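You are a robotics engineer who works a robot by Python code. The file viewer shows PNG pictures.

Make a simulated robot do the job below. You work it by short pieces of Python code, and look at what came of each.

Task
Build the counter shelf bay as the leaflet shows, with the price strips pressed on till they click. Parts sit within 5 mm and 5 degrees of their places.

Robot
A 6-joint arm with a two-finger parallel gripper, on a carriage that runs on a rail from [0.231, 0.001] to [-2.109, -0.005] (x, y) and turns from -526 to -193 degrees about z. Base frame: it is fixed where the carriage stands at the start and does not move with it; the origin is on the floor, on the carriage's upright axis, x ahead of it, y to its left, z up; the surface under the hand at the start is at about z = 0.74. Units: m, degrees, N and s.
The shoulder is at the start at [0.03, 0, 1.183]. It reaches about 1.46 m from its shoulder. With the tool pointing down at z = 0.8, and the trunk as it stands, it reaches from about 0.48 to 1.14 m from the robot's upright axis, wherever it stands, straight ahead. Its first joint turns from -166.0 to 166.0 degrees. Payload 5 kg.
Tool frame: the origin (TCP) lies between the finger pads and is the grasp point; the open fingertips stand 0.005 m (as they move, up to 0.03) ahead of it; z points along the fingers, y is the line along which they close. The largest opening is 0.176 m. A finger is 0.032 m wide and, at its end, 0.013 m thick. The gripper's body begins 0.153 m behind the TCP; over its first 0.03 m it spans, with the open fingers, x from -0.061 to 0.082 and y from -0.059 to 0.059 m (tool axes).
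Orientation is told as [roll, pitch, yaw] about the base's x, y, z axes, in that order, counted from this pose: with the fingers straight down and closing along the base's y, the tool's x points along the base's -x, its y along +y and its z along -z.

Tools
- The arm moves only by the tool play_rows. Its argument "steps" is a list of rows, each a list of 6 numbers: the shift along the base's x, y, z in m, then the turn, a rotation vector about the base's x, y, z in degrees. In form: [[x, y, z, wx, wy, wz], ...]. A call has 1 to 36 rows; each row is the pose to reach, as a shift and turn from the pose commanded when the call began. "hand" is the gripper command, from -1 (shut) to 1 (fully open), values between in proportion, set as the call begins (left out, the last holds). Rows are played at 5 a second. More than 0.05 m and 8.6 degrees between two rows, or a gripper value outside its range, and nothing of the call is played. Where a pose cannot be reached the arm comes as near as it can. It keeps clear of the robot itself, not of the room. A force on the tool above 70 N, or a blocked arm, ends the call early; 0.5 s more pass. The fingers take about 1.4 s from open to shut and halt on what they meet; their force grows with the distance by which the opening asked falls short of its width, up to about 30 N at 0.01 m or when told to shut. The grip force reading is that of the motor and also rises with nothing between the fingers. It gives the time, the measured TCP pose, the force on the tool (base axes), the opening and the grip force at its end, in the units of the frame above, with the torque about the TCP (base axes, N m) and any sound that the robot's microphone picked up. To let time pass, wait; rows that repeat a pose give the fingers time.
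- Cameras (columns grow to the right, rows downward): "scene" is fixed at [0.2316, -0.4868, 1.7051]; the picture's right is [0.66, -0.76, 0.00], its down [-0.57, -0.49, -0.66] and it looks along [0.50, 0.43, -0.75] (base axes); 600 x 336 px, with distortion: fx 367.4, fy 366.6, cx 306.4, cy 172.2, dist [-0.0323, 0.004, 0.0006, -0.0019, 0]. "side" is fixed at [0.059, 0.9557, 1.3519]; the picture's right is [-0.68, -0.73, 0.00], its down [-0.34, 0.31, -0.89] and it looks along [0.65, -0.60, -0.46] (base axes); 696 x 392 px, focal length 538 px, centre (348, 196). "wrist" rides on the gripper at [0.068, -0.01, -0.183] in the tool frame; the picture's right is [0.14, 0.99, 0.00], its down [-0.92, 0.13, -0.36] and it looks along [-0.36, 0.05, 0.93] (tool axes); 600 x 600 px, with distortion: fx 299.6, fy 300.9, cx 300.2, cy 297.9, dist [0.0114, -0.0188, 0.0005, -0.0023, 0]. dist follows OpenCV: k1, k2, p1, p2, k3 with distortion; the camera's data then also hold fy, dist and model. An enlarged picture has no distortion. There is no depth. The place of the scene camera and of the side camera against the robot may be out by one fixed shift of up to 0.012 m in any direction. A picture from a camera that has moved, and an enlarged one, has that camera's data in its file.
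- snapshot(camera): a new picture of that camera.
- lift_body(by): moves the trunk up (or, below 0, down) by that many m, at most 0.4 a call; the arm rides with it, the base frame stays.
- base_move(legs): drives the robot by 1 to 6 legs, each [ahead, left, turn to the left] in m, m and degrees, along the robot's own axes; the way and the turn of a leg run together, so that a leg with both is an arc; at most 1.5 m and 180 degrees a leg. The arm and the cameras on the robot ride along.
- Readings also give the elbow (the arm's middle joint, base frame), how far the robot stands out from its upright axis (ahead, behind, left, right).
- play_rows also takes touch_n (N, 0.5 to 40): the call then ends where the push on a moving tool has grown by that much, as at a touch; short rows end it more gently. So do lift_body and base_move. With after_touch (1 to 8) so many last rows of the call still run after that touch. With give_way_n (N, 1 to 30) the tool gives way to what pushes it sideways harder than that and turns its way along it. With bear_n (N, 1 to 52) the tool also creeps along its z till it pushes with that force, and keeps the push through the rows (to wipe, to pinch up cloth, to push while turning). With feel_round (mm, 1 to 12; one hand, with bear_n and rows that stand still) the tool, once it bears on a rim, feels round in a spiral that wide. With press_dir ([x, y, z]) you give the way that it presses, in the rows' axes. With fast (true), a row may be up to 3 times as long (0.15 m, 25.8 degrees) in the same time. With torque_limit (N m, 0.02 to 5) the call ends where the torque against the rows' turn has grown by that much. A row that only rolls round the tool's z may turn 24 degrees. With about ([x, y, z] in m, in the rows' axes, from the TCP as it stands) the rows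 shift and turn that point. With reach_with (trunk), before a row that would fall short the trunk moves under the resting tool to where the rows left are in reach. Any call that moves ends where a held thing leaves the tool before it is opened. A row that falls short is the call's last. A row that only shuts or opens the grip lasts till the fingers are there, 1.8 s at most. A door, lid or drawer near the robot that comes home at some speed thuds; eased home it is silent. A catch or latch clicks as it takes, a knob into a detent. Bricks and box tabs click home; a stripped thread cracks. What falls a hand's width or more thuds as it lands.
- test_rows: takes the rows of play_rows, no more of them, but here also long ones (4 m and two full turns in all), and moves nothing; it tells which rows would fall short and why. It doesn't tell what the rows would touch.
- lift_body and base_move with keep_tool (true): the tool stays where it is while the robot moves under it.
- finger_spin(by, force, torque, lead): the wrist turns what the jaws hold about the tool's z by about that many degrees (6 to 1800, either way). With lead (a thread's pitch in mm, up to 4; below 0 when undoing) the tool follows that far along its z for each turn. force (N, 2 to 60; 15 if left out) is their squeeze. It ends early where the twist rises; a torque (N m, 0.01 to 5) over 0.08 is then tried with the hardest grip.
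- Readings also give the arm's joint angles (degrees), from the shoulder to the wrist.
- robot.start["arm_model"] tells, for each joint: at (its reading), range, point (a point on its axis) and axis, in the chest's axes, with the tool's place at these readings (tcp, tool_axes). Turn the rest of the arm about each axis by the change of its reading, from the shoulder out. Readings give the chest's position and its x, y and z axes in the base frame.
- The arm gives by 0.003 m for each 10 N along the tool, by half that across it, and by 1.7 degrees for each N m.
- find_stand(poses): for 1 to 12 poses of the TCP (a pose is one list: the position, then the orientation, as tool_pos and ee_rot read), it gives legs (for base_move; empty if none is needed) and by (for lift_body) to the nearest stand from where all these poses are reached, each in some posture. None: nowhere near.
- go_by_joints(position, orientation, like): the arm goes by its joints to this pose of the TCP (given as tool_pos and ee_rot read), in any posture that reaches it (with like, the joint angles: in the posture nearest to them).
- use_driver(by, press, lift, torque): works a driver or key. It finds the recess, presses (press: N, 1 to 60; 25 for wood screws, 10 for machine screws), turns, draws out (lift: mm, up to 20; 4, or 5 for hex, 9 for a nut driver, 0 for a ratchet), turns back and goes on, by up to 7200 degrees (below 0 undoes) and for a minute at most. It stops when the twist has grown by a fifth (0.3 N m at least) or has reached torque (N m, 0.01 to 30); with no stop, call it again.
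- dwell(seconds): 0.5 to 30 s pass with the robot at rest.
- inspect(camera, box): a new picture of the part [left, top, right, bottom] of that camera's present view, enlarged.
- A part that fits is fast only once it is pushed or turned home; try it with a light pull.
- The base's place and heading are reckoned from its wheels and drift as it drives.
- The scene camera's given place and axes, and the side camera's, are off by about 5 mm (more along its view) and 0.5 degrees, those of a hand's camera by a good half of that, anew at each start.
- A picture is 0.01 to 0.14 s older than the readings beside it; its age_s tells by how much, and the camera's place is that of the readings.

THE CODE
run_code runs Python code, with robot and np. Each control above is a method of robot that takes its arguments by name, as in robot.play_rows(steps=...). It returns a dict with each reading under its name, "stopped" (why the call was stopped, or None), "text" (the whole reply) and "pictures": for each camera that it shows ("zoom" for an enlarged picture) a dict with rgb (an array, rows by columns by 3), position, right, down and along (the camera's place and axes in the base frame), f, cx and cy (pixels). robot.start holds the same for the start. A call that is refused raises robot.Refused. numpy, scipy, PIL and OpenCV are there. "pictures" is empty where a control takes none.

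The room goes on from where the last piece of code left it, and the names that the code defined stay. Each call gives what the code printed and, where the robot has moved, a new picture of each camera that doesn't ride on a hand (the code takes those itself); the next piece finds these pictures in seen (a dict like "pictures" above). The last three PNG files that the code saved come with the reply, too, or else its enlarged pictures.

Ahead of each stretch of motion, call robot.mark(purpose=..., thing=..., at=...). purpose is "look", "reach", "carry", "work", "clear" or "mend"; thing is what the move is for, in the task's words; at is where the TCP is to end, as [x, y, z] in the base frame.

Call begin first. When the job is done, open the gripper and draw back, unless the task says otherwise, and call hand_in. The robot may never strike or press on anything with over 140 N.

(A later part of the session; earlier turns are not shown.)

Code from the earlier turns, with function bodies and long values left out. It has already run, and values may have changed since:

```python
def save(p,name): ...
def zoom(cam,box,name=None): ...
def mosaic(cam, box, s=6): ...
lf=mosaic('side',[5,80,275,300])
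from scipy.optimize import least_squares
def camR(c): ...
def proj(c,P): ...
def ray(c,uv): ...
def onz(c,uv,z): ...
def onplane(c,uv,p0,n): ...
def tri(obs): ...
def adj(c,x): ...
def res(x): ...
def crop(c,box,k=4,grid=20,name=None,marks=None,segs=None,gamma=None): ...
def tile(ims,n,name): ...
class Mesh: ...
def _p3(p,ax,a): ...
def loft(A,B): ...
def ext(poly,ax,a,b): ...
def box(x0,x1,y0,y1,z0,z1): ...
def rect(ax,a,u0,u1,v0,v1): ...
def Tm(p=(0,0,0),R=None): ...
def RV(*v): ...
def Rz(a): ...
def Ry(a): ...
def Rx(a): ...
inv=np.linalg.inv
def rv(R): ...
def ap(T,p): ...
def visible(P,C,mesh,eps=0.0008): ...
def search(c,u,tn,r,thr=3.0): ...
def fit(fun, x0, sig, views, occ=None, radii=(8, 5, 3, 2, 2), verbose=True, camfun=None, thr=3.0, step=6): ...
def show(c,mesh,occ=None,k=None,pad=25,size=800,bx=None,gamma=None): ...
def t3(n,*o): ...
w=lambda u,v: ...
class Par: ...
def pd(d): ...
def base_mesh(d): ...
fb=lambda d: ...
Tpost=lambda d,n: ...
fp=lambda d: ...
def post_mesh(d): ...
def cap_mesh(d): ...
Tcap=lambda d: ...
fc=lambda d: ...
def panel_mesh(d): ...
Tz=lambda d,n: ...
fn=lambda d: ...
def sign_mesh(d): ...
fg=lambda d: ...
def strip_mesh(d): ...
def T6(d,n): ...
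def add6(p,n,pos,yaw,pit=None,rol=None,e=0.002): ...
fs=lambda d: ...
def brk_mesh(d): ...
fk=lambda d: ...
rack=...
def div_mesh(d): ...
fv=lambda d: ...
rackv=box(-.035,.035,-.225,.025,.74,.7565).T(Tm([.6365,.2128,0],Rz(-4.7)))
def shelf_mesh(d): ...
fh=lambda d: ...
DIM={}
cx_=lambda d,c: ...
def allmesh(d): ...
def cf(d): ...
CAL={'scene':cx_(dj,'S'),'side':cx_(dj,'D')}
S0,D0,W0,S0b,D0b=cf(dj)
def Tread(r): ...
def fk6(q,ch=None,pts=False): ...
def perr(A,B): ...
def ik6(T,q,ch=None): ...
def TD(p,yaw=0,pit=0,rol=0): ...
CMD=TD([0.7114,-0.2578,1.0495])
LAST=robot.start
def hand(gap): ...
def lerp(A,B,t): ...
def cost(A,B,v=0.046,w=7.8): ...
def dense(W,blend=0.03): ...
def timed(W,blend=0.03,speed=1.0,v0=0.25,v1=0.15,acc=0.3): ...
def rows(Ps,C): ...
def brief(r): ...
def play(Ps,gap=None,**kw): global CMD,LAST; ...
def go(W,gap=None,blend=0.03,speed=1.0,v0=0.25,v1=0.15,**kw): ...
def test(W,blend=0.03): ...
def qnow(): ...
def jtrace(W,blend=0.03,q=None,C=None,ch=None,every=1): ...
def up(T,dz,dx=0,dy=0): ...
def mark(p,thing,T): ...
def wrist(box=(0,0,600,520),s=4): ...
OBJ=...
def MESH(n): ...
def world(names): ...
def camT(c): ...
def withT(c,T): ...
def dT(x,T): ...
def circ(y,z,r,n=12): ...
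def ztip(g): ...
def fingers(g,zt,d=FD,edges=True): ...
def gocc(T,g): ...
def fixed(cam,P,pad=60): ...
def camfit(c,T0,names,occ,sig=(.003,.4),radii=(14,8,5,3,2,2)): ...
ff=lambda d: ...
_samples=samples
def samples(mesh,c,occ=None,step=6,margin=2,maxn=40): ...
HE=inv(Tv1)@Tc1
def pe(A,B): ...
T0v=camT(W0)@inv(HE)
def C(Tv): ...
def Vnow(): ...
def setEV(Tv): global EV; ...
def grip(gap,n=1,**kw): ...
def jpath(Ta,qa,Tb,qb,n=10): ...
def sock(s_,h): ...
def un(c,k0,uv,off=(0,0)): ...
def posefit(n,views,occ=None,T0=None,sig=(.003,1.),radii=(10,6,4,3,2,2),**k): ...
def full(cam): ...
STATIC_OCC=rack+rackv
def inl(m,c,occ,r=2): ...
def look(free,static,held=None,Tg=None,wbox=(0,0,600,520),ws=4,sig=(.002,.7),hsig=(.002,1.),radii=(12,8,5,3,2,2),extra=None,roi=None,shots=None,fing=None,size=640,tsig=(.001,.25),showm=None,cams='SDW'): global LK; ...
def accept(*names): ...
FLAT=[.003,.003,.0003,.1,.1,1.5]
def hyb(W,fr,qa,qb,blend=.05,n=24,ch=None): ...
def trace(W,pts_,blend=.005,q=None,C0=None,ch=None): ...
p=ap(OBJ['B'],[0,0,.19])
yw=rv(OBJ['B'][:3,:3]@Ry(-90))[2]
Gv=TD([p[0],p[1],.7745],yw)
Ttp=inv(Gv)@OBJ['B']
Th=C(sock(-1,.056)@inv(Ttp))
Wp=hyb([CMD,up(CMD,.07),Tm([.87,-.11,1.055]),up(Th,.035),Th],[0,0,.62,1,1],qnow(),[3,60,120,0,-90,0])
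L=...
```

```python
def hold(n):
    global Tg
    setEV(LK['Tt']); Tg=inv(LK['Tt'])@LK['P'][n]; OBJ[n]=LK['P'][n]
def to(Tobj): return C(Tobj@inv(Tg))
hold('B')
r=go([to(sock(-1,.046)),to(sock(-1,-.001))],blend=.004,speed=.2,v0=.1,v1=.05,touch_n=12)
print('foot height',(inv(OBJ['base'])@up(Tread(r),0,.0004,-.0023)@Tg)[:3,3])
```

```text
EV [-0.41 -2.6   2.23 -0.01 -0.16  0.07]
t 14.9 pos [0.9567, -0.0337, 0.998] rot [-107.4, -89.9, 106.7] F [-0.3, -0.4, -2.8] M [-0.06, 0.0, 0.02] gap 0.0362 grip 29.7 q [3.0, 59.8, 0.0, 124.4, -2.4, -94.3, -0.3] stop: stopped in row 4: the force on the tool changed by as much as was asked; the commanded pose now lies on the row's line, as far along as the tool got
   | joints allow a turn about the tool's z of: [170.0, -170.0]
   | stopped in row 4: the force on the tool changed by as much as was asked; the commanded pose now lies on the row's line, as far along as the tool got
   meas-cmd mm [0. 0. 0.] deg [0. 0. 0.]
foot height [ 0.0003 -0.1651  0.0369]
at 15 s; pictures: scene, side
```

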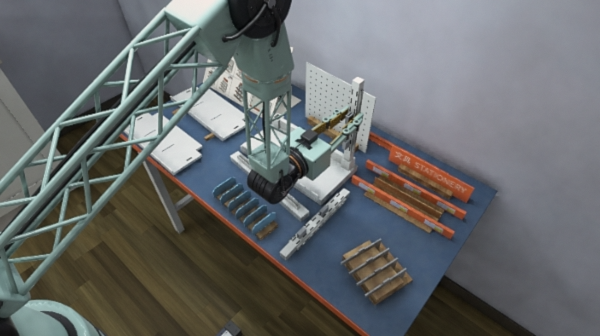

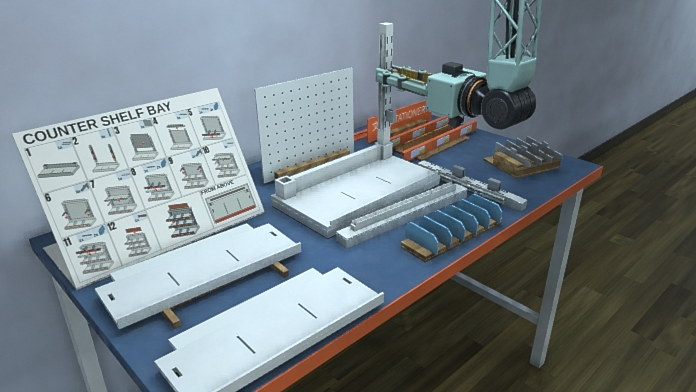

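```python
import re
def play(Ps,gap=None,**kw):
    global CMD,LAST
    for i in range(0,len(Ps),36):
        part=Ps[i:i+36]; k=dict(kw); C0=CMD
        if gap is not None: k['hand']=hand(gap)
        r=robot.play_rows(steps=rows(part,CMD),**k); LAST=r
        if not r['stopped']: CMD=part[-1]
        else:
            m=re.search(r'row (\d+)',r['stopped'])
            if m and "row's line" in r['stopped']:
                j=int(m.group(1)); chain=[C0]+part; best=None; pm=np.array(r['tool_pos'])
                for a,b in zip(chain[max(0,j-3):j],chain[max(0,j-3)+1:j+1]):
                    d=b[:3,3]-a[:3,3]; t=np.clip((pm-a[:3,3])@d/max(d@d,1e-12),0,1); P=lerp(a,b,t); e_=np.linalg.norm(P[:3,3]-pm)
                    if best is None or e_<best[0]: best=(e_,P)
                CMD=best[1]
            else: CMD=Tread(r)
            break
    brief(r); e_=perr(CMD,Tread(r)); print('   meas-cmd mm',np.round(e_[:3]*1000,1),'deg',np.round(np.degrees(e_[3:]/.3),2))
    return r
def brief(r):
    print('t',r['time'],'pos',r['tool_pos'],'F',r['wrist_force'],'M',r['wrist_torque'],'gap',r['finger_gap'],'grip',r['finger_force'],'q',r['joint angles'])
    for l in r['text'].split('\n'):
        if l.split(':')[0] not in ('time','tool_pos','ee_rot','wrist_force','wrist_torque','finger_gap','finger_force','joint angles','elbow','trunk travel left (down, up)','robot x, y, heading','stands out','chest position','chest axes',"joints allow a turn about the tool's z of"): print('   |',l)
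Tq=to(sock(-1,.04)); CMD=up(Tq,r['tool_pos'][2]-Tq[2,3])
L=look([],['base'],held='B',Tg=Tg,hsig=(.002,1.5),roi=ap(OBJ['base'],[[0,-.19,0],[-.03,-.1,0]]),wbox=(200,0,400,500),radii=(10,8,5,3,2,2),showm=['base'])
print(pe(sock(-1,0),L['P']['B']))
def zoomat(P,half=.03,mesh=None,size=600,name='b.png',views=None):
    ims=[]
    for c in views or LK['views']:
        u=proj(c,P)[0]; r_=c['f']*half/((P-c['position'])@camR(c)[2]); bx=[u[0]-r_,u[1]-r_,u[0]+r_,u[1]+r_]
        ims.append(crop(c,bx,size/(2*r_),0) if mesh is None else show(c,mesh,LK['all'],size=size,bx=bx))
    tile(ims,3,name)
zoomat(sock(-1,.04)[:3,3],.035,views=L['views'][:2])
```

```text
fit: [('390/444', 0.21), ('610/686', 0.29), ('873/926', 0.15)]
  tool V [ 0.9571 -0.0357  0.9999] vs prior [ 0.52  0.4   1.06 -0.01  0.12 -0.03] sd [0.09 0.07 0.11 0.04 0.06 0.2 ]
   B d [-0.88 -0.05  0.2  -0.02  0.3  -0.  ] sd [0.12 0.04 0.03 0.01 0.04 0.08] match ['311/349', '472/507', '881/926']
   static base ['93/95', '165/179', '-'];
[-0.61  0.26 39.01 -0.04  0.6  -0.24]
at 15 s; pictures: a.png, b.png
```

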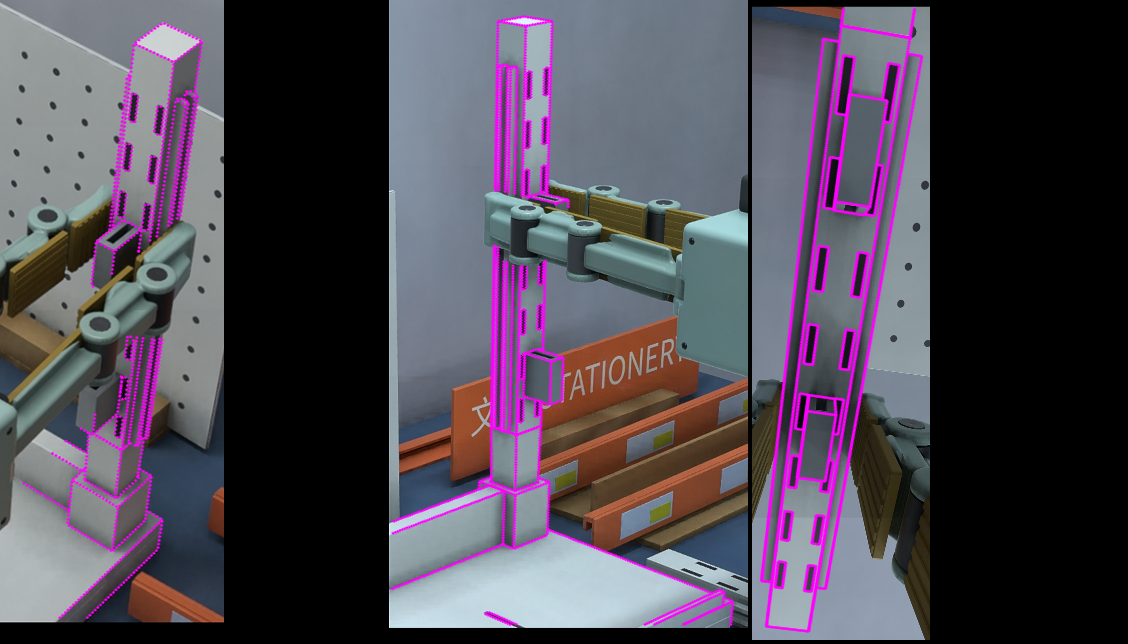

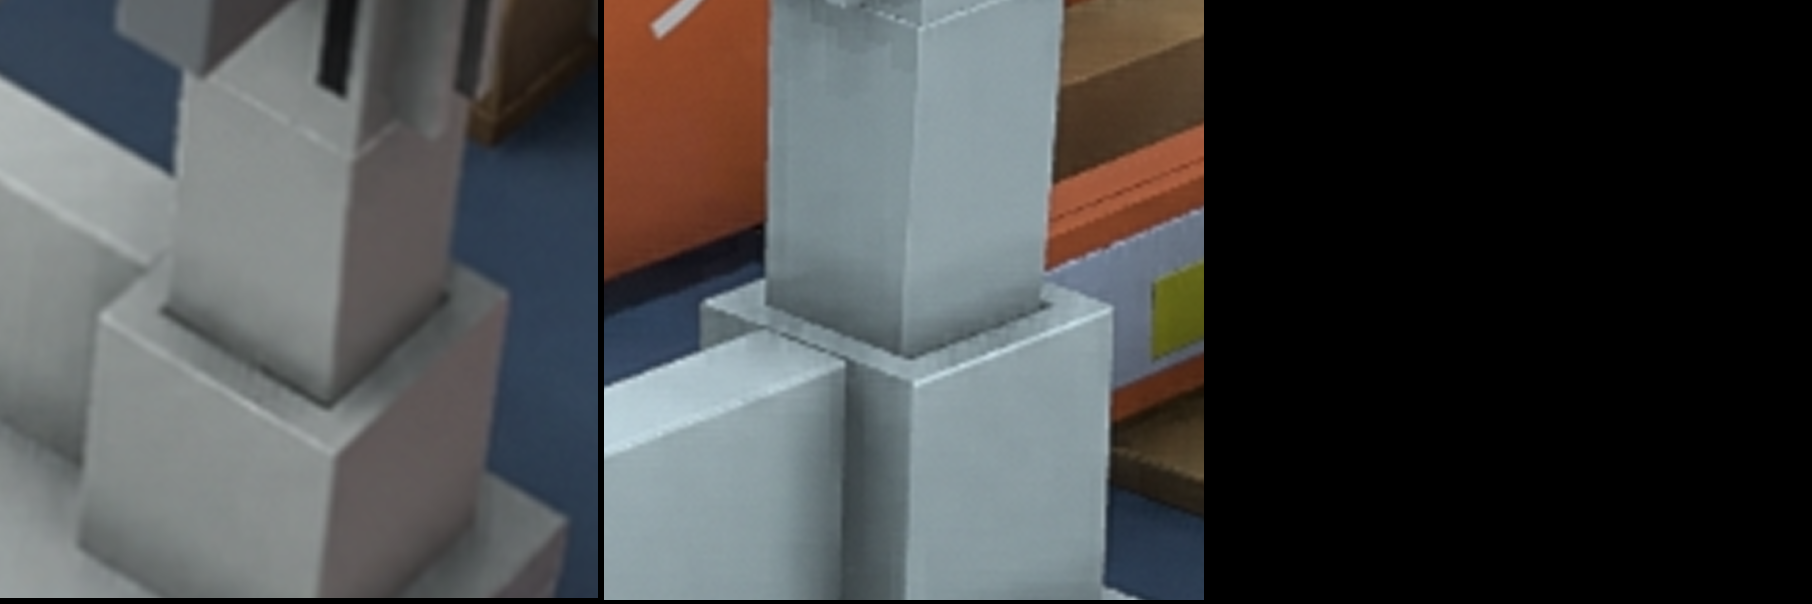

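```python
hold('B')
r=go([to(sock(-1,.030)),to(sock(-1,-.003))],blend=.004,speed=.2,v0=.05,v1=.05,touch_n=15)
L=look([],['base'],held='B',Tg=Tg,hsig=(.002,1.5),roi=ap(OBJ['base'],[[0,-.19,0],[-.03,-.1,0]]),wbox=(200,0,400,500),radii=(10,8,5,3,2,2),showm=['base'],size=450)
print(pe(sock(-1,0),L['P']['B']))
```

```text
EV [ 0.84 -2.12  1.95 -0.03  0.13 -0.17]
t 16.9 pos [0.9539, -0.0345, 0.959] F [0.0, -0.6, 1.3] M [-0.14, 0.09, -0.05] gap 0.0362 grip 29.3 q [3.3, 64.1, 0.0, 122.6, -3.1, -97.6, -0.3]
   meas-cmd mm [-1.  -0.5  3.2] deg [0.09 0.06 0.07]
 fit: [('307/422', 0.2), ('518/650', 0.31), ('878/1005', 0.16)]
  tool V [ 0.9555 -0.0361  0.9588] vs prior [ 0.57  0.44  0.36  0.1  -0.15 -0.04] sd [0.1  0.07 0.08 0.03 0.06 0.19]
   B d [-0.33 -0.29 -0.03 -0.09  0.1  -0.03] sd [0.13 0.04 0.03 0.01 0.04 0.08] match ['226/324', '388/473', '858/915']
   static base ['90/98', '157/177', '38/90'];
[-0.01  0.36 -1.82  0.08 -0.09  0.08]
at 17 s; pictures: scene, side, a.png
```

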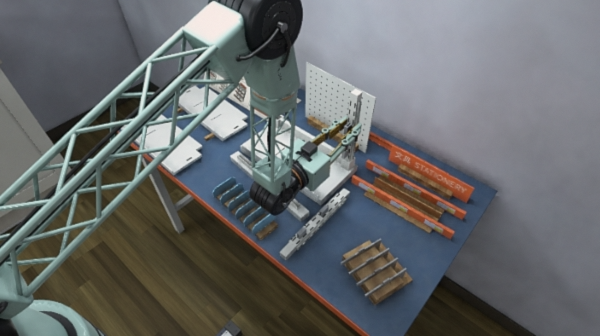

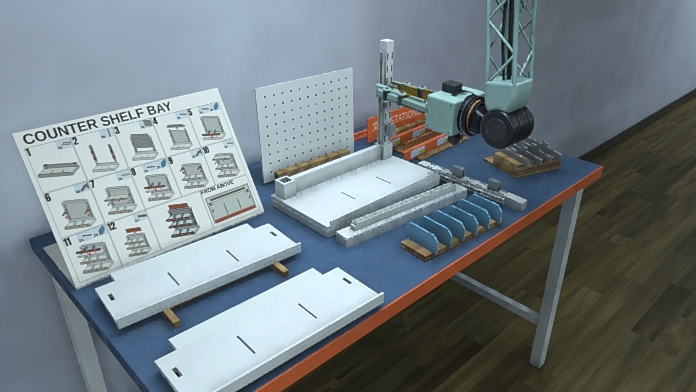

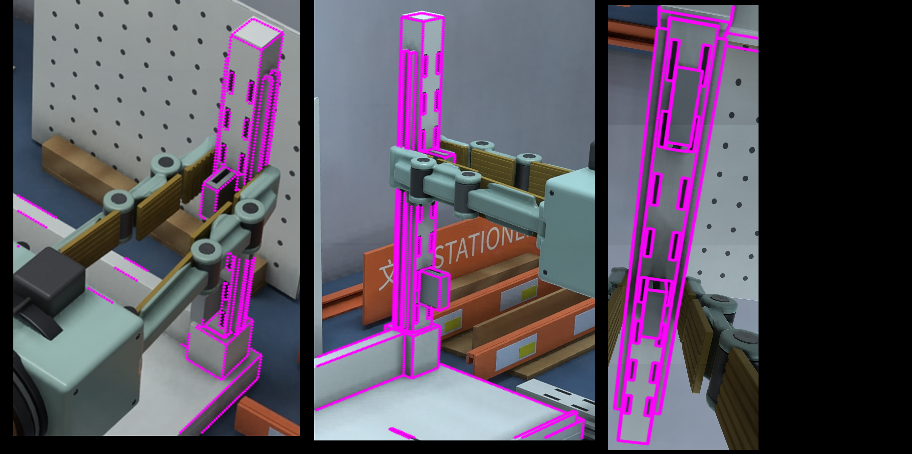

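```python
mark('work','first post',up(CMD,-.003))
r=play([up(CMD,-.002),up(CMD,-.004)],touch_n=12)
p=ap(OBJ['A'],[0,0,.19]); yw=rv(OBJ['A'][:3,:3]@Ry(-90))[2]
Gv=TD([p[0],p[1],.7745],yw)
EV=np.array([0,-.002,0,.1,.1,-.1])
Hv=C(up(Gv,.05))
Wp=hyb([up(CMD,.002,-.02),up(CMD,.005,-.09),up(Hv,.08),Hv],[0,.1,.95,1],qnow(),[7,55,105,0,22,-7])
trace(Wp,[])
```

```text
t 18.2 pos [0.9542, -0.0347, 0.9589] F [-0.1, 0.4, -0.8] M [-0.1, -0.12, -0.03] gap 0.0362 grip 29.5 q [3.3, 64.2, 0.0, 122.6, -3.1, -97.8, -0.2]
   | stopped in row 2: the force on the tool changed by as much as was asked; the commanded pose now lies on the row's line, as far along as the tool got
   meas-cmd mm [-0.7 -0.7  3.1] deg [ 0.16 -0.24 -0.02]
[ 0.937 -0.034  0.957] [] [  3.  64. 125.  -3. -98.  -1.] 
[ 0.905 -0.034  0.959] [] [  3.  62. 130.  -3. -99.  -1.] 
[ 0.876 -0.037  0.957] [] [  4.  58. 134.  -3. -92.  -1.] 
[ 0.859 -0.042  0.953] [] [  4.  54. 136.  -3. -82.  -2.] 
[ 0.847 -0.048  0.948] [] [  4.  50. 136.  -2. -71.  -3.] 
[ 0.836 -0.054  0.942] [] [  5.  47. 136.  -2. -59.  -3.] 
[ 0.827 -0.06   0.937] [] [  5.  44. 134.  -2. -46.  -4.] 
[ 0.818 -0.066  0.931] [] [  5.  41. 131.  -2. -34.  -4.] 
[ 0.809 -0.072  0.925] [] [  6.  40. 128.  -1. -21.  -5.] 
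[ 0.8   -0.078  0.919] [] [  6.  40. 124.  -1.  -9.  -5.] 
[ 0.791 -0.083  0.91 ] [] [  6.  40. 119.  -1.   2.  -6.] 
[ 0.783 -0.089  0.898] [] [  7.  42. 115.  -1.  12.  -7.] 
[ 0.777 -0.093  0.881] [] [  7.  44. 111.  -0.  20.  -7.] 
[ 0.775 -0.094  0.854] [] [  7.  47. 109.  -0.  23.  -7.] 
[ 0.775 -0.094  0.835] [] [  7.  48. 108.  -0.  23.  -7.] 
[ 0.775 -0.094  0.824] [] [  7.  49. 107.  -0.  23.  -8.]
at 18 s; pictures: scene, side
```

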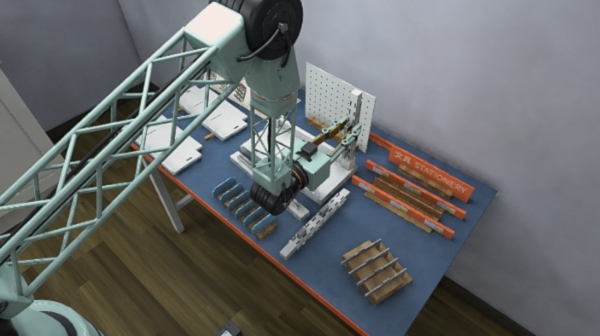

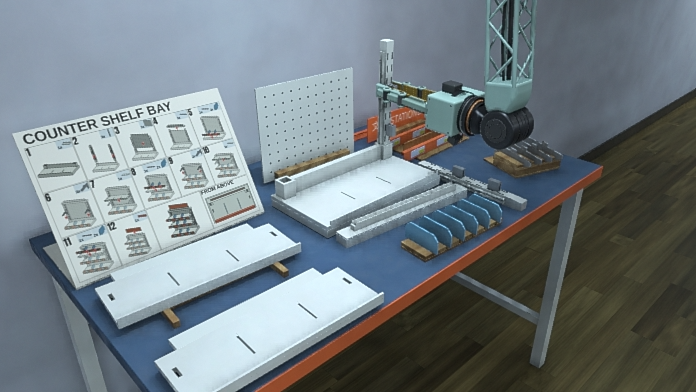

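```python
CMD=up(CMD,r['tool_pos'][2]-CMD[2,3])
def play(Ps,gap=None,**kw):
    global CMD,LAST
    for i in range(0,len(Ps),36):
        part=Ps[i:i+36]; k=dict(kw); C0=CMD
        if gap is not None: k['hand']=hand(gap)
        r=robot.play_rows(steps=rows(part,CMD),**k); LAST=r
        if not r['stopped']: CMD=part[-1]
        else:
            m=re.search(r'row (\d+)',r['stopped'])
            if m and "row's line" in r['stopped']:
                j=int(m.group(1)); chain=[C0]+part; a,b=chain[j-1],chain[j]; pm=np.array(r['tool_pos'])
                d=b[:3,3]-a[:3,3]; t=(pm-a[:3,3])@d/max(d@d,1e-12); CMD=lerp(a,b,np.clip(t,0,1)); CMD[:3,3]=a[:3,3]+t*d
            else: CMD=Tread(r)
            break
    brief(r); e_=perr(CMD,Tread(r)); print('   meas-cmd mm',np.round(e_[:3]*1000,1),'deg',np.round(np.degrees(e_[3:]/.3),2))
    return r
OBJ['B']=LK['P']['B']
mark('clear','first post',up(CMD,0,-.08))
grip(.056)
Wp=hyb([CMD,up(CMD,.004,-.10),up(Hv,.08),Hv],[0,.05,.95,1],qnow(),[7,55,105,0,22,-7])
mark('reach','second post',C(Gv))
go(Wp,blend=.005,speed=.85)
L=look(['A'],['base','k0','k1','s1','cap','B'],sig=FLAT)
```

```text
t 19.1 pos [0.9547, -0.0352, 0.9583] F [-0.1, -0.1, -0.2] M [0.04, -0.02, -0.02] gap 0.0555 grip 0.2 q [3.2, 64.1, 0.0, 122.8, -3.1, -97.6, -0.5]
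   | mean force: [0.21, 0.14, 0.2]
   meas-cmd mm [-0.2 -1.2 -0.6] deg [-0.16  0.07 -0.03]
t 23.4 pos [0.7737, -0.0953, 0.8239] F [-0.9, -0.2, -0.2] M [-0.04, -0.02, -0.01] gap 0.0555 grip 0.1 q [7.2, 49.5, 0.0, 107.1, -0.1, 23.6, -7.8]
   meas-cmd mm [-0.9 -1.  -0.6] deg [0.1  0.2  0.24]
 fit: [('788/934', 0.25), ('1049/1161', 0.23), ('1661/2115', 0.24)]
  tool V [ 0.7743 -0.0956  0.823 ] vs prior [-0.01  1.46 -1.11  0.02  0.16  0.16] sd [0.03 0.04 0.03 0.01 0.02 0.01]
   A d [ 0.01 -0.04  0.03 -0.01  0.01  0.01] sd [0.04 0.06 0.08 0.07 0.03 0.01] match ['321/402', '493/550', '743/791']
   static base ['161/165', '90/102', '264/358'];   static k0 ['44/47', '76/79', '238/293'];   static k1 ['26/26', '65/71', '37/88'];   static s1 ['26/26', '122/122', '107/108'];   static cap ['219/244', '204/205', '292/342'];   static B ['-', '-', '0/58'];
at 23 s; pictures: scene, side, a.png
```

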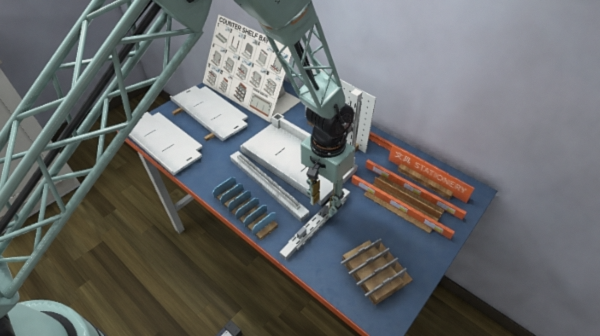

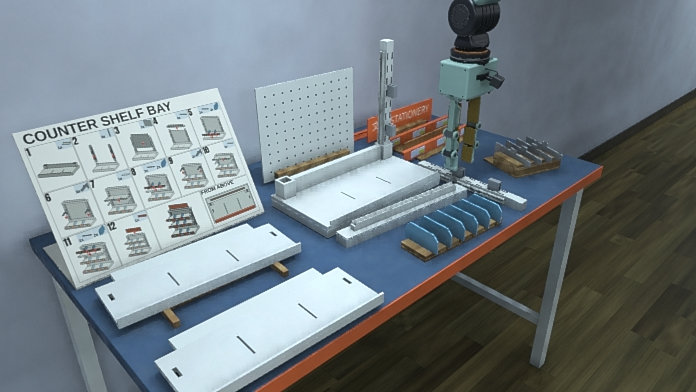

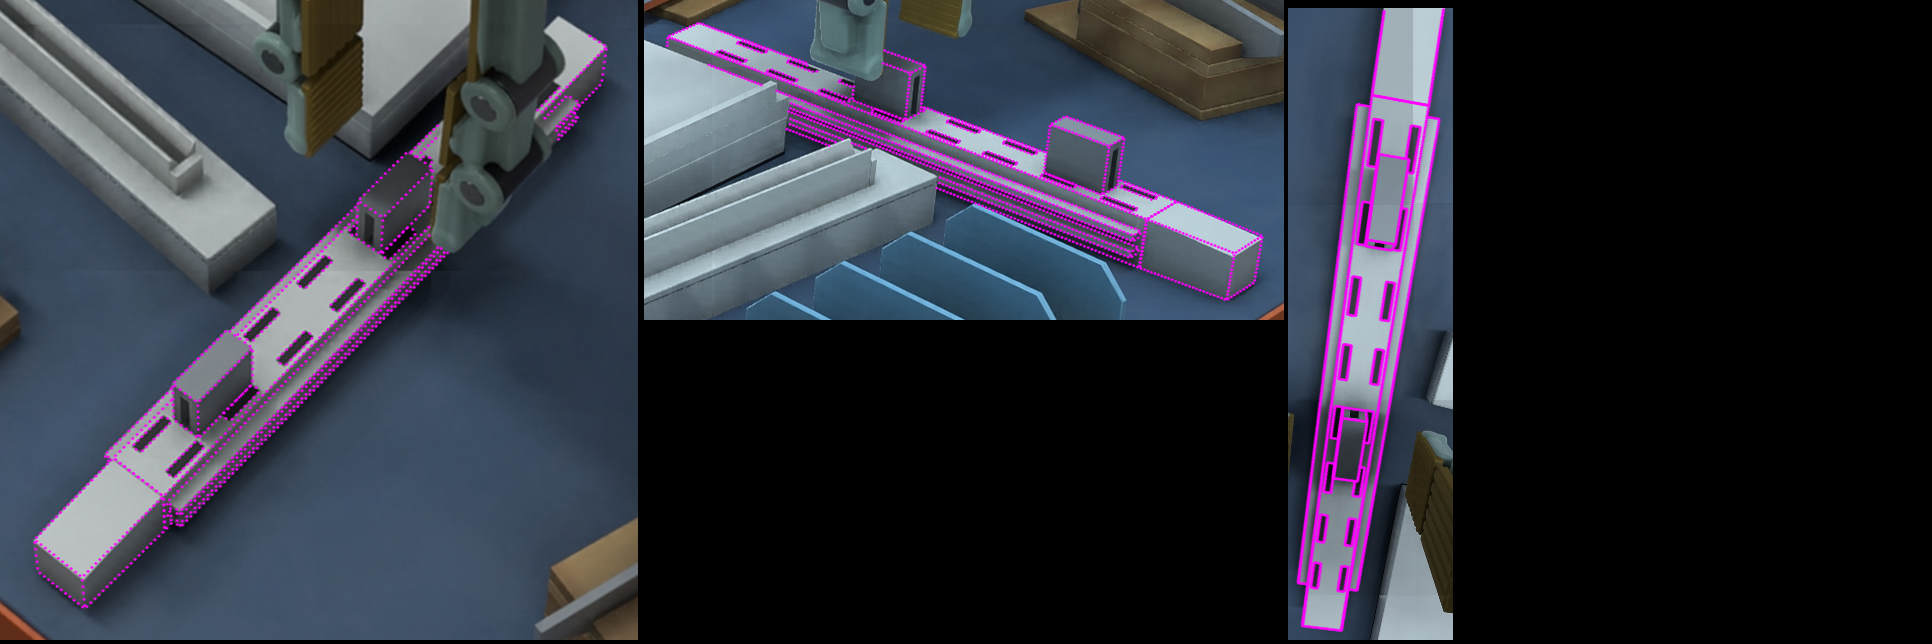

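```python
accept('A')
go(C(Gv),speed=.5)
grip(0.0)
Ttp=inv(Gv)@OBJ['A']
EV=np.array([0.0003,-.0022,.001,0,0,0])
Th=C(sock(1,.054)@inv(Ttp))
Wp=hyb([CMD,up(CMD,.10),Tm([.80,.08,1.0]),Tm([.89,.22,1.055]),up(Th,.035),Th],[0,0,.3,.7,1,1],qnow(),[-25,60,115,25,-85,0])
trace(Wp,[Ttp[:3,3],ap(Ttp,[0,0,.31])]); test(Wp,.005)
```

```text
EV [-0.32 -1.3  -1.47  0.12  0.32  0.26]
t 24.4 pos [0.7749, -0.0962, 0.7746] F [0.1, -0.9, 0.1] M [0.03, -0.04, 0.0] gap 0.0555 grip 0.1 q [7.3, 53.3, 0.0, 107.0, 0.1, 19.4, -7.6]
   meas-cmd mm [-0.  -1.2 -1.4] deg [ 0.12 -0.08 -0.  ]
t 25.1 pos [0.7749, -0.0963, 0.7744] F [-0.7, -0.1, -0.2] M [-0.01, -0.24, -0.01] gap 0.0357 grip 29.4 q [7.3, 53.2, 0.0, 107.1, -0.1, 19.3, -7.4]
   | mean force: [-0.13, 0.18, 0.53]
   meas-cmd mm [-0.  -1.3 -1.6] deg [ 0.02 -0.08 -0.  ]
[ 0.775 -0.095  0.794] [array([ 0.585, -0.095,  0.772]), array([ 0.895, -0.095,  0.773])] [  7.  52. 107.  -0.  21.  -7.] 
[ 0.775 -0.095  0.826] [array([ 0.585, -0.095,  0.803]), array([ 0.895, -0.094,  0.805])] [  7.  49. 108.  -0.  23.  -7.] 
[ 0.776 -0.085  0.869] [array([ 0.587, -0.086,  0.841]), array([ 0.897, -0.085,  0.851])] [  7.  46. 109.   0.  24.  -7.] 
[ 0.781 -0.056  0.903] [array([ 0.594, -0.058,  0.86 ]), array([ 0.902, -0.054,  0.895])] [  5.  42. 112.   2.  20.  -7.] 
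[ 0.786 -0.019  0.93 ] [array([ 0.605, -0.024,  0.869]), array([ 0.908, -0.016,  0.934])] [  2.  39. 116.   3.  13.  -7.] 
[0.791 0.018 0.956] [array([0.617, 0.011, 0.877]), array([0.912, 0.023, 0.972])] [ -1.  36. 119.   5.   7.  -6.] 
[0.798 0.055 0.982] [array([0.633, 0.047, 0.885]), array([0.916, 0.062, 1.01 ])] [ -4.  34. 122.   7.   0.  -7.] 
[0.811 0.093 1.003] [array([0.66 , 0.084, 0.886]), array([0.925, 0.099, 1.047])] [ -7.  33. 124.   9.  -8.  -5.] 
[0.829 0.125 1.018] [array([0.695, 0.119, 0.882]), array([0.936, 0.131, 1.076])] [-10.  33. 126.  11. -19.  -5.] 
[0.849 0.156 1.03 ] [array([0.734, 0.151, 0.877]), array([0.947, 0.161, 1.102])] [-13.  35. 128.  14. -29.  -4.] 
[0.869 0.186 1.041] [array([0.776, 0.184, 0.874]), array([0.956, 0.19 , 1.126])] [-16.  37. 128.  16. -40.  -4.] 
[0.888 0.214 1.049] [array([0.818, 0.213, 0.871]), array([0.963, 0.217, 1.145])] [-19.  40. 128.  18. -50.  -4.] 
[0.907 0.239 1.052] [array([0.862, 0.239, 0.866]), array([0.969, 0.24 , 1.157])] [-22.  44. 126.  21. -60.  -3.] 
[0.925 0.26  1.051] [array([0.904, 0.261, 0.861]), array([0.972, 0.261, 1.164])] [-24.  48. 124.  23. -70.  -3.] 
[0.939 0.277 1.048] [array([0.938, 0.279, 0.857]), array([0.975, 0.277, 1.165])] [-25.  52. 121.  25. -77.  -2.] 
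[0.95  0.29  1.042] [array([0.965, 0.292, 0.851]), array([0.977, 0.289, 1.161])] [-26.  55. 119.  26. -82.  -2.] 
[0.954 0.294 1.024] [array([0.974, 0.295, 0.834]), array([0.977, 0.294, 1.144])] [-26.  58. 117.  26. -85.  -2.] 
[0.955 0.296 1.014] [array([0.977, 0.296, 0.824]), array([0.977, 0.296, 1.134])] [-26.  59. 117.  26. -86.  -2.] 
18 every row is in reach
at 25 s; pictures: scene, side
```

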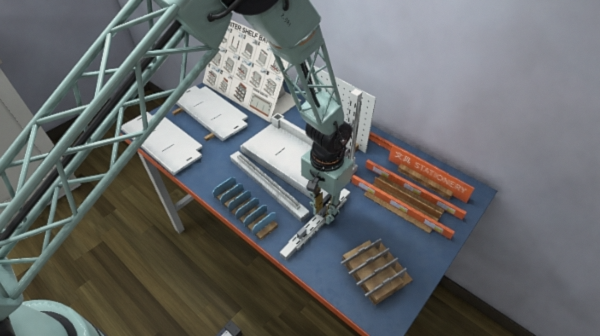

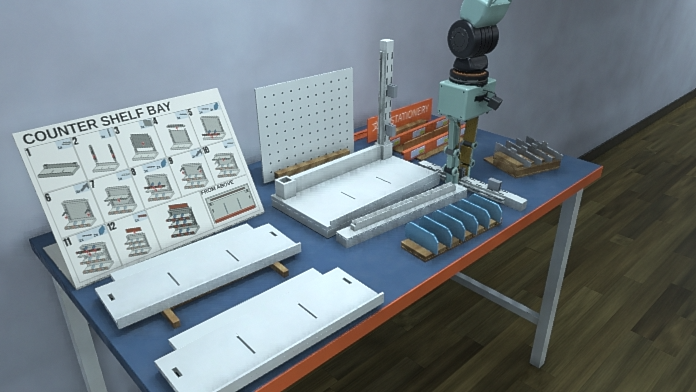

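```python
LF=adj(lf,CAL['side'])
br=onz(S0,(420,433),.741); bl=onz(LF,(430,1258),.741); print('leaflet bottom',br,bl)
uS=proj(adj(robot.start['pictures']['scene'],CAL['scene']),[br])[0]
SL=adj(mosaic('scene',[200,5,300,125]),CAL['scene'])
save(crop(SL,[0,0,600,720],1,50),'b.png')
print(br[1]-0.294)
assert br[1]>0.36
mark('carry','second post',C(sock(1,0)@inv(Ttp)))
r=go(Wp,blend=.005,speed=.85)
L=look([],['base'],held='A',Tg=Ttp,hsig=(.002,1.5),roi=ap(OBJ['base'],[[0,.19,0],[-.05,.1,0]]),wbox=(200,0,400,500),radii=(16,12,8,5,3,2,2),showm=['base'])
print(pe(sock(1,.054),L['P']['A']))
```

```text
leaflet bottom [0.9907 0.354  0.741 ] [0.9887 0.7704 0.741 ]
0.06004441137524247
Traceback (most recent call last):
  File "code33", line 8, in <module>
    assert br[1]>0.36
           ^^^^^^^^^^
AssertionError
at 25 s; pictures: b.png
```

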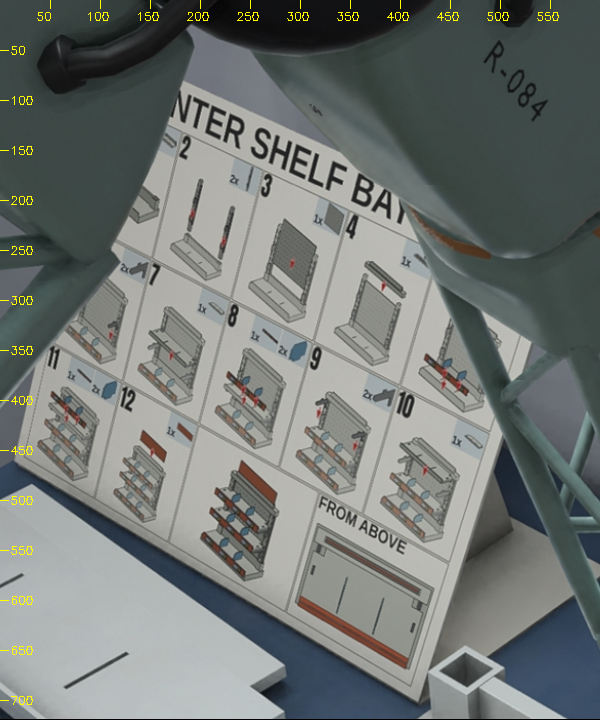

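```python
mark('carry','second post',C(sock(1,0)@inv(Ttp)))
r=go(Wp,blend=.005,speed=.85)
L=look([],['base'],held='A',Tg=Ttp,hsig=(.002,1.5),roi=ap(OBJ['base'],[[0,.19,0],[-.05,.1,0]]),wbox=(200,0,400,500),radii=(16,12,8,5,3,2,2),showm=['base'])
print(pe(sock(1,.054),L['P']['A']))
```

```text
t 29.7 pos [0.954, 0.2948, 1.0118] F [-0.3, -0.1, -2.3] M [-0.02, 0.08, 0.02] gap 0.0357 grip 30.2 q [-26.5, 59.0, 0.0, 116.6, 26.5, -86.0, -2.1]
   meas-cmd mm [-1.4 -1.1 -1.9] deg [-0.2   0.24 -0.06]
 fit: [('492/569', 0.27), ('675/747', 0.28), ('852/917', 0.16)]
  tool V [0.9549 0.2934 1.014 ] vs prior [-0.03  0.44  1.02  0.02 -0.01 -0.05] sd [0.09 0.06 0.09 0.04 0.06 0.19]
   A d [-1.22  0.11 -0.71  0.02  0.44  0.42] sd [0.12 0.04 0.03 0.01 0.04 0.08] match ['354/407', '506/534', '854/917']
   static base ['148/162', '194/213', '-'];
[-2.47 -0.56 -1.49 -0.08  0.58  0.33]
at 30 s; pictures: scene, side, a.png
```

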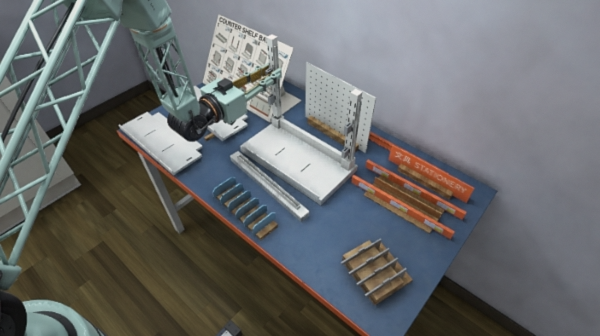

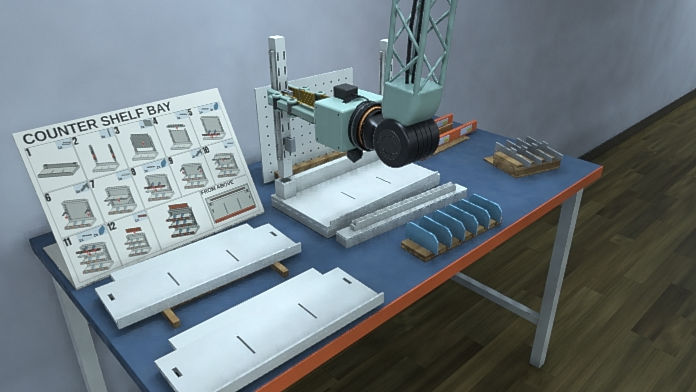

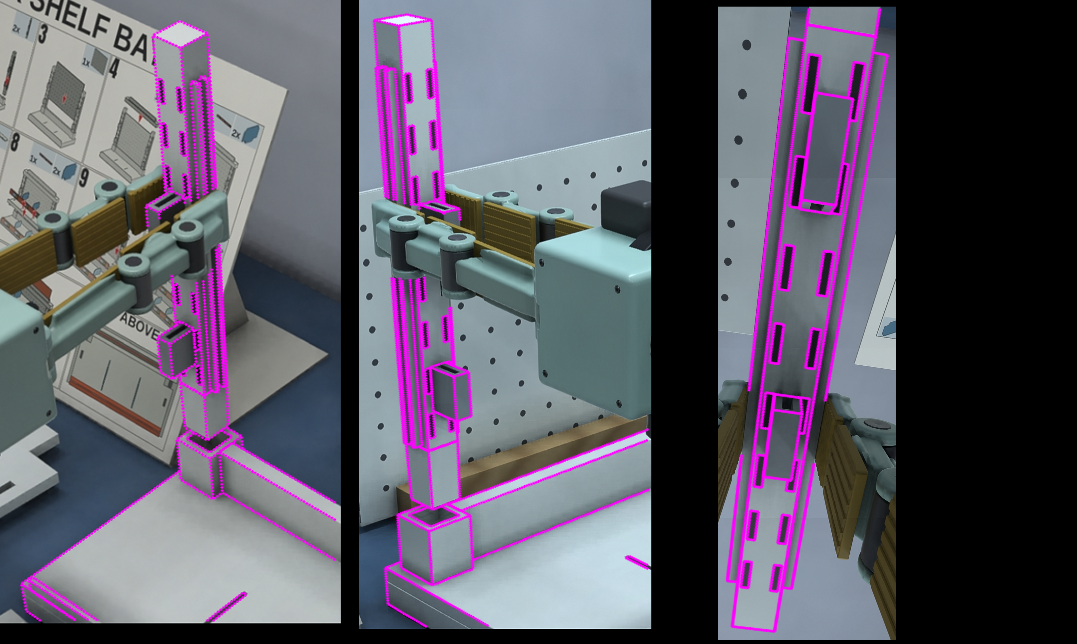

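```python
hold('A')
r=go([to(sock(1,.0435))],speed=.2,v0=.1,v1=.05)
kw_=dict(hsig=(.002,1.5),roi=ap(OBJ['base'],[[0,.19,0],[-.05,.1,0]]),wbox=(200,0,400,500),radii=(8,5,3,2,2),showm=['base'],size=450)
L=look([],['base'],held='A',Tg=Tg,**kw_)
e_=pe(sock(1,.0435),L['P']['A']); print(e_)
hold('A')
if np.abs(e_[:2]).max()<0.9:
    r=go([to(sock(1,.041)),to(sock(1,-.007))],blend=.001,speed=.2,v0=.05,v1=.05,touch_n=14)
    L=look([],['base'],held='A',Tg=Tg,**kw_); print(pe(sock(1,0),L['P']['A']))
```

```text
EV [-0.51 -2.5   0.27 -0.1   0.13 -0.09]
t 30.5 pos [0.9558, 0.2944, 1.0027] F [0.2, -0.4, -3.1] M [-0.01, -0.01, 0.0] gap 0.0357 grip 29.6 q [-26.5, 60.2, 0.0, 116.0, 26.5, -87.1, -1.6]
   meas-cmd mm [-0.1 -1.9 -1.8] deg [-0.01  0.09  0.27]
 fit: [('500/571', 0.29), ('633/724', 0.3), ('840/917', 0.16)]
  tool V [0.9561 0.2941 1.0054] vs prior [ 0.17  1.32  1.83  0.07 -0.08 -0.02] sd [0.1  0.06 0.09 0.04 0.06 0.19]
   A d [ 0.01  0.01 -0.    0.   -0.    0.01] sd [0.12 0.04 0.03 0.01 0.04 0.08] match ['364/409', '486/529', '853/917']
   static base ['148/162', '173/195', '-'];
[ 1.01  0.77  0.63  0.12 -0.11  0.21]
EV [ 0.13 -2.22  0.86  0.02  0.03  0.1 ]
at 31 s; pictures: scene, side, a.png
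```

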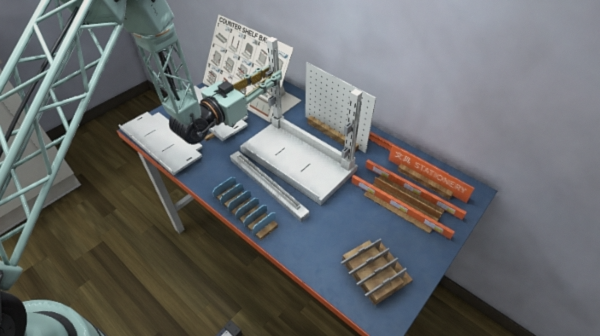

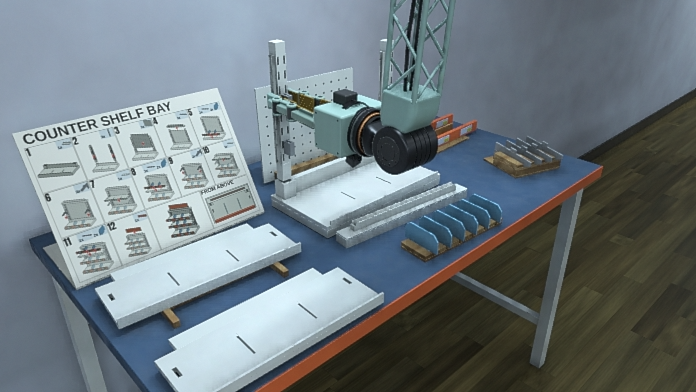

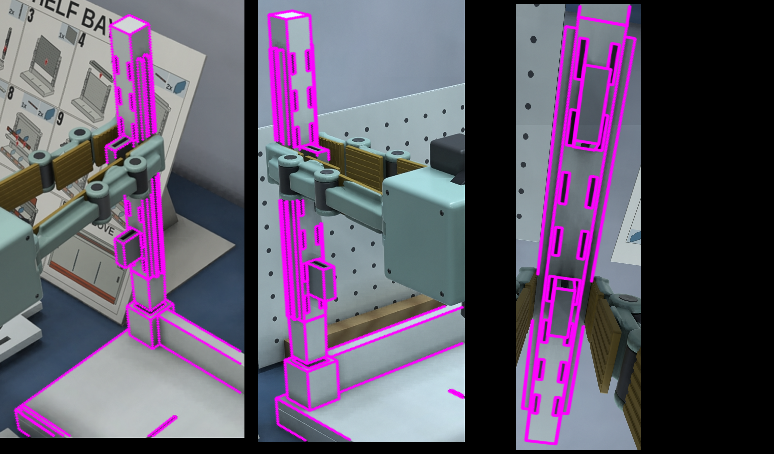

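```python
r=go([to(sock(1,.0425)),to(sock(1,-.007))],blend=.001,speed=.2,v0=.03,v1=.05,touch_n=14)
L=look([],['base'],held='A',Tg=Tg,**kw_); print(pe(sock(1,0),L['P']['A']))
```

```text
t 33.4 pos [0.9554, 0.2949, 0.9585] F [-0.3, -0.4, 0.7] M [0.01, 0.0, 0.0] gap 0.0357 grip 29.3 q [-26.7, 64.6, 0.0, 113.9, 27.3, -89.7, -0.7]
   | stopped in row 7: the force on the tool changed by as much as was asked; the commanded pose now lies on the row's line, as far along as the tool got
   meas-cmd mm [ 0.1 -1.2  0. ] deg [ 0.02 -0.53 -0.02]
 fit: [('390/523', 0.3), ('507/636', 0.28), ('860/942', 0.16)]
  tool V [0.9557 0.2941 0.9587] vs prior [ 0.05  1.02 -0.13  0.04 -0.23  0.01] sd [0.1  0.07 0.08 0.03 0.06 0.17]
   A d [-2.5  -0.08  0.47 -0.01  0.76  0.07] sd [0.12 0.04 0.03 0.01 0.04 0.07] match ['265/366', '387/472', '798/843']
   static base ['140/157', '150/164', '65/99'];
[-0.35  0.3  -1.86  0.03  0.2   0.  ]
at 33 s; pictures: scene, side, a.png
```

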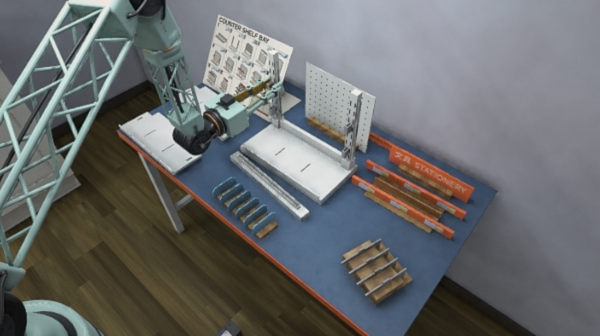

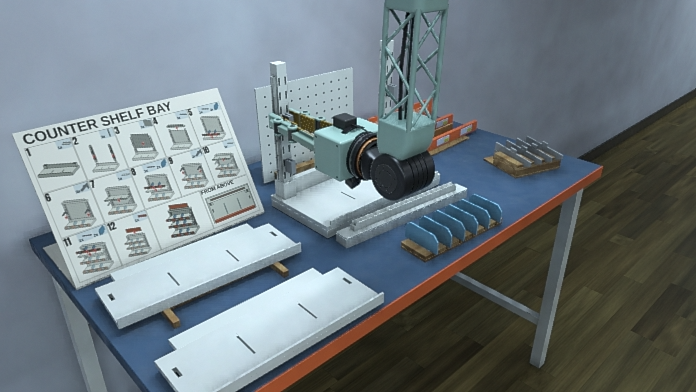

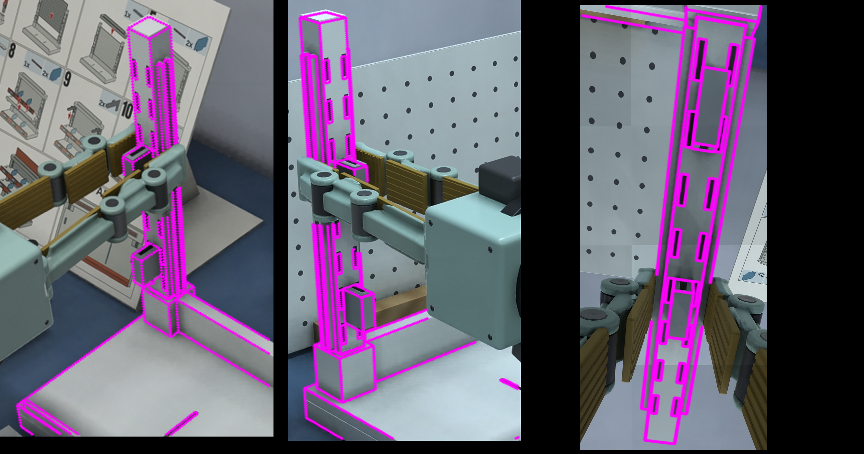

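```python
OBJ['A']=LK['P']['A']
_pan0=panel_mesh
def panel_mesh(d):
    m=_pan0(d)
    if 'n_py' not in d: return m
    for i in (0,2,5,8,10):
        for j in (0,2,4,6,7):
            m=m+Mesh([[-d['n_t'],a,b] for a,b in circ((i-5)*d['n_py'],d['n_z0']-j*d['n_pz'],d['n_r'],6)],[(k,(k+1)%6) for k in range(6)],[])
    return m
pn=Par(); add6(pn,'n',[1.1044,.1165,.7429],-2.52,0,0); pn.add(n_t=(.0015,.0003),n_w=(.151,.001),n_h=(.25,.001),n_py=(.0255,.0003),n_pz=(.025,.0003),n_z0=(.225,.002),n_r=(.0028,.0004))
Pn=world(['panel']).V
Sn=fixed('scene',Pn)
stand=box(-.02,-.002,-.1,.1,0,.028).T(OBJ['panel'])
def samples(mesh,c,occ=None,step=6,margin=1,maxn=40): return _samples(mesh,c,occ,step,margin,maxn)
dn=pn.fit(lambda d:panel_mesh(d).T(T6(d,'n')),[Sn,D0,W0],occ=[stand+world(['base','A','B']),stand+world(['base']),stand+gocc(T0v,.176)],radii=(10,8,6,4,3,2,2));pd(dn)
DIM.update({k:v for k,v in dn.items() if '_' in k}); OBJ['panel']=T6(dn,'n')
tile([show(c,world(['panel']),size=800) for c in(Sn,D0)],2,'a.png')
```

```text
fit: [('282/318', 0.21), ('350/356', 0.18), ('97/116', 0.29)]
{'nx': 1.1, 'ny': 0.1159, 'nz': 0.7421, 'nyaw': -2.5495, 'npit': 1.3984, 'nrol': 0.0111, 'n_t': 0.0019, 'n_w': 0.1515, 'n_h': 0.2496, 'n_py': 0.0255, 'n_pz': 0.0245, 'n_z0': 0.2253, 'n_r': 0.0028}
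at 33 s; pictures: a.png
```

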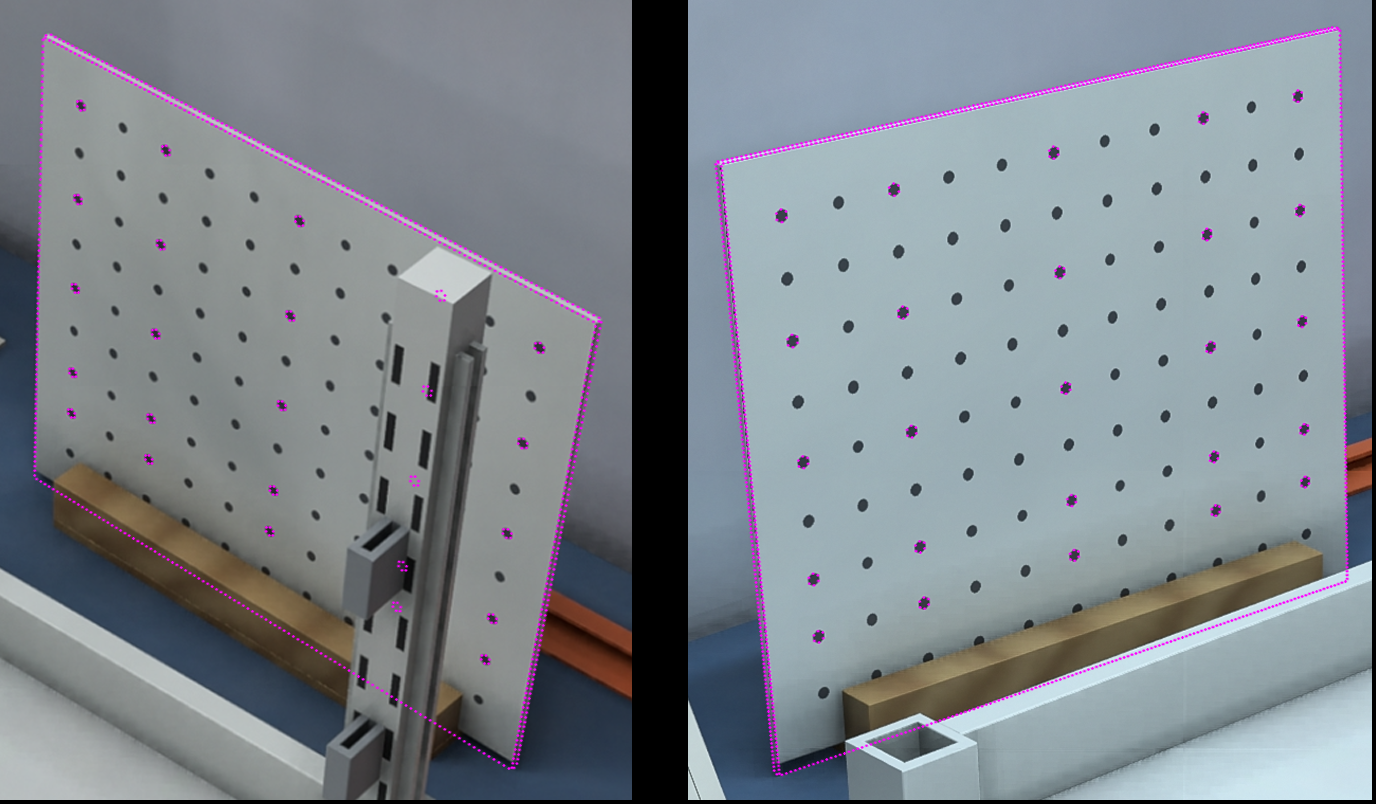

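```python
dd=pn.d(); pn=Par(); add6(pn,'n',[1.1001,.1159,.7462],-2.55,1.4,0); pn.add(n_t=(.002,.0003),n_w=(.1515,.001),n_h=(.2455,.001),n_py=(.0255,.0003),n_pz=(.0245,.0003),n_z0=(.2212,.002),n_r=(.0028,.0004))
dn=pn.fit(lambda d:panel_mesh(d).T(T6(d,'n')),[Sn,D0,W0],occ=[stand+world(['base','A','B']),stand+world(['base']),stand+gocc(T0v,.176)],radii=(3,2,2));pd(dn)
DIM.update({k:v for k,v in dn.items() if '_' in k}); OBJ['panel']=T6(dn,'n')
PB=ap(OBJ['B'],[0,0,.285]); PA=ap(OBJ['A'],[0,0,.285])
v=[fixed('scene',[PB],200),fixed('side',[PA],200),fixed('scene',[PA],200)]
ims=[]
for c,P in zip(v,[PB,PA,PA]):
    u=proj(c,P)[0]; ims.append(crop(c,[u[0]-60,u[1]-70,u[0]+60,u[1]+50],5.3,0))
tile(ims,3,'a.png')
Tp=OBJ['panel']
def Gpanel(yaw): return Tp@TD([0,0,DIM['n_h']-.005],yaw)
for yaw in(90,-90):
    Gp=Gpanel(yaw); print(Gp[:3,3],ik6(Gp,[-6,50,40,0,80,6-yaw]))
for P in [[1.10,.12,1.05],[1.06,.125,1.2],[1.02,.129,1.30],[1.005,.129,1.335],[.9775,.129,1.335]]:
    print(P,ik6(TD(P,90),[-6,50,40,0,80,-84]))
```

```text
fit: [('284/318', 0.22), ('354/358', 0.15), ('101/115', 0.25)]
{'nx': 1.1001, 'ny': 0.1159, 'nz': 0.7471, 'nyaw': -2.5511, 'npit': 1.4092, 'nrol': 0.0142, 'n_t': 0.002, 'n_w': 0.1515, 'n_h': 0.2446, 'n_py': 0.0255, 'n_pz': 0.0245, 'n_z0': 0.2203, 'n_r': 0.0028}
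[1.106  0.1156 0.9867] (array([ -6.0177,  68.5271,  34.1593,   0.2285,  78.695 , -81.4786]), np.float64(3.1283356510656397e-09))
[1.106  0.1156 0.9867] (array([-6.0161, 68.5686, 34.0635,  0.2284, 78.7494, 98.5201]), np.float64(3.223399067800135e-09))
[1.1, 0.12, 1.05] (array([ -6.3543,  64.4131,  35.908 ,  -0.    ,  79.6689, -83.6457]), np.float64(7.838846616259332e-08))
[1.06, 0.125, 1.2] (array([ -6.8736,  56.2697,  35.9587,   0.    ,  87.7616, -83.1264]), np.float64(4.741172299205232e-08))
[1.02, 0.129, 1.3] (array([ -7.3766,  50.6665,  35.9066,  -0.    ,  93.4169, -82.6234]), np.float64(8.247614611952652e-09))
[1.005, 0.129, 1.335] (array([ -7.4889,  48.966 ,  35.2163,  -0.    ,  95.8077, -82.5111]), np.float64(4.090351612973109e-08))
[0.9775, 0.129, 1.335] (array([ -7.7039,  44.3104,  44.8881,   0.    ,  90.7915, -82.2961]), np.float64(1.1793888199385094e-08))
at 33 s; pictures: a.png
```

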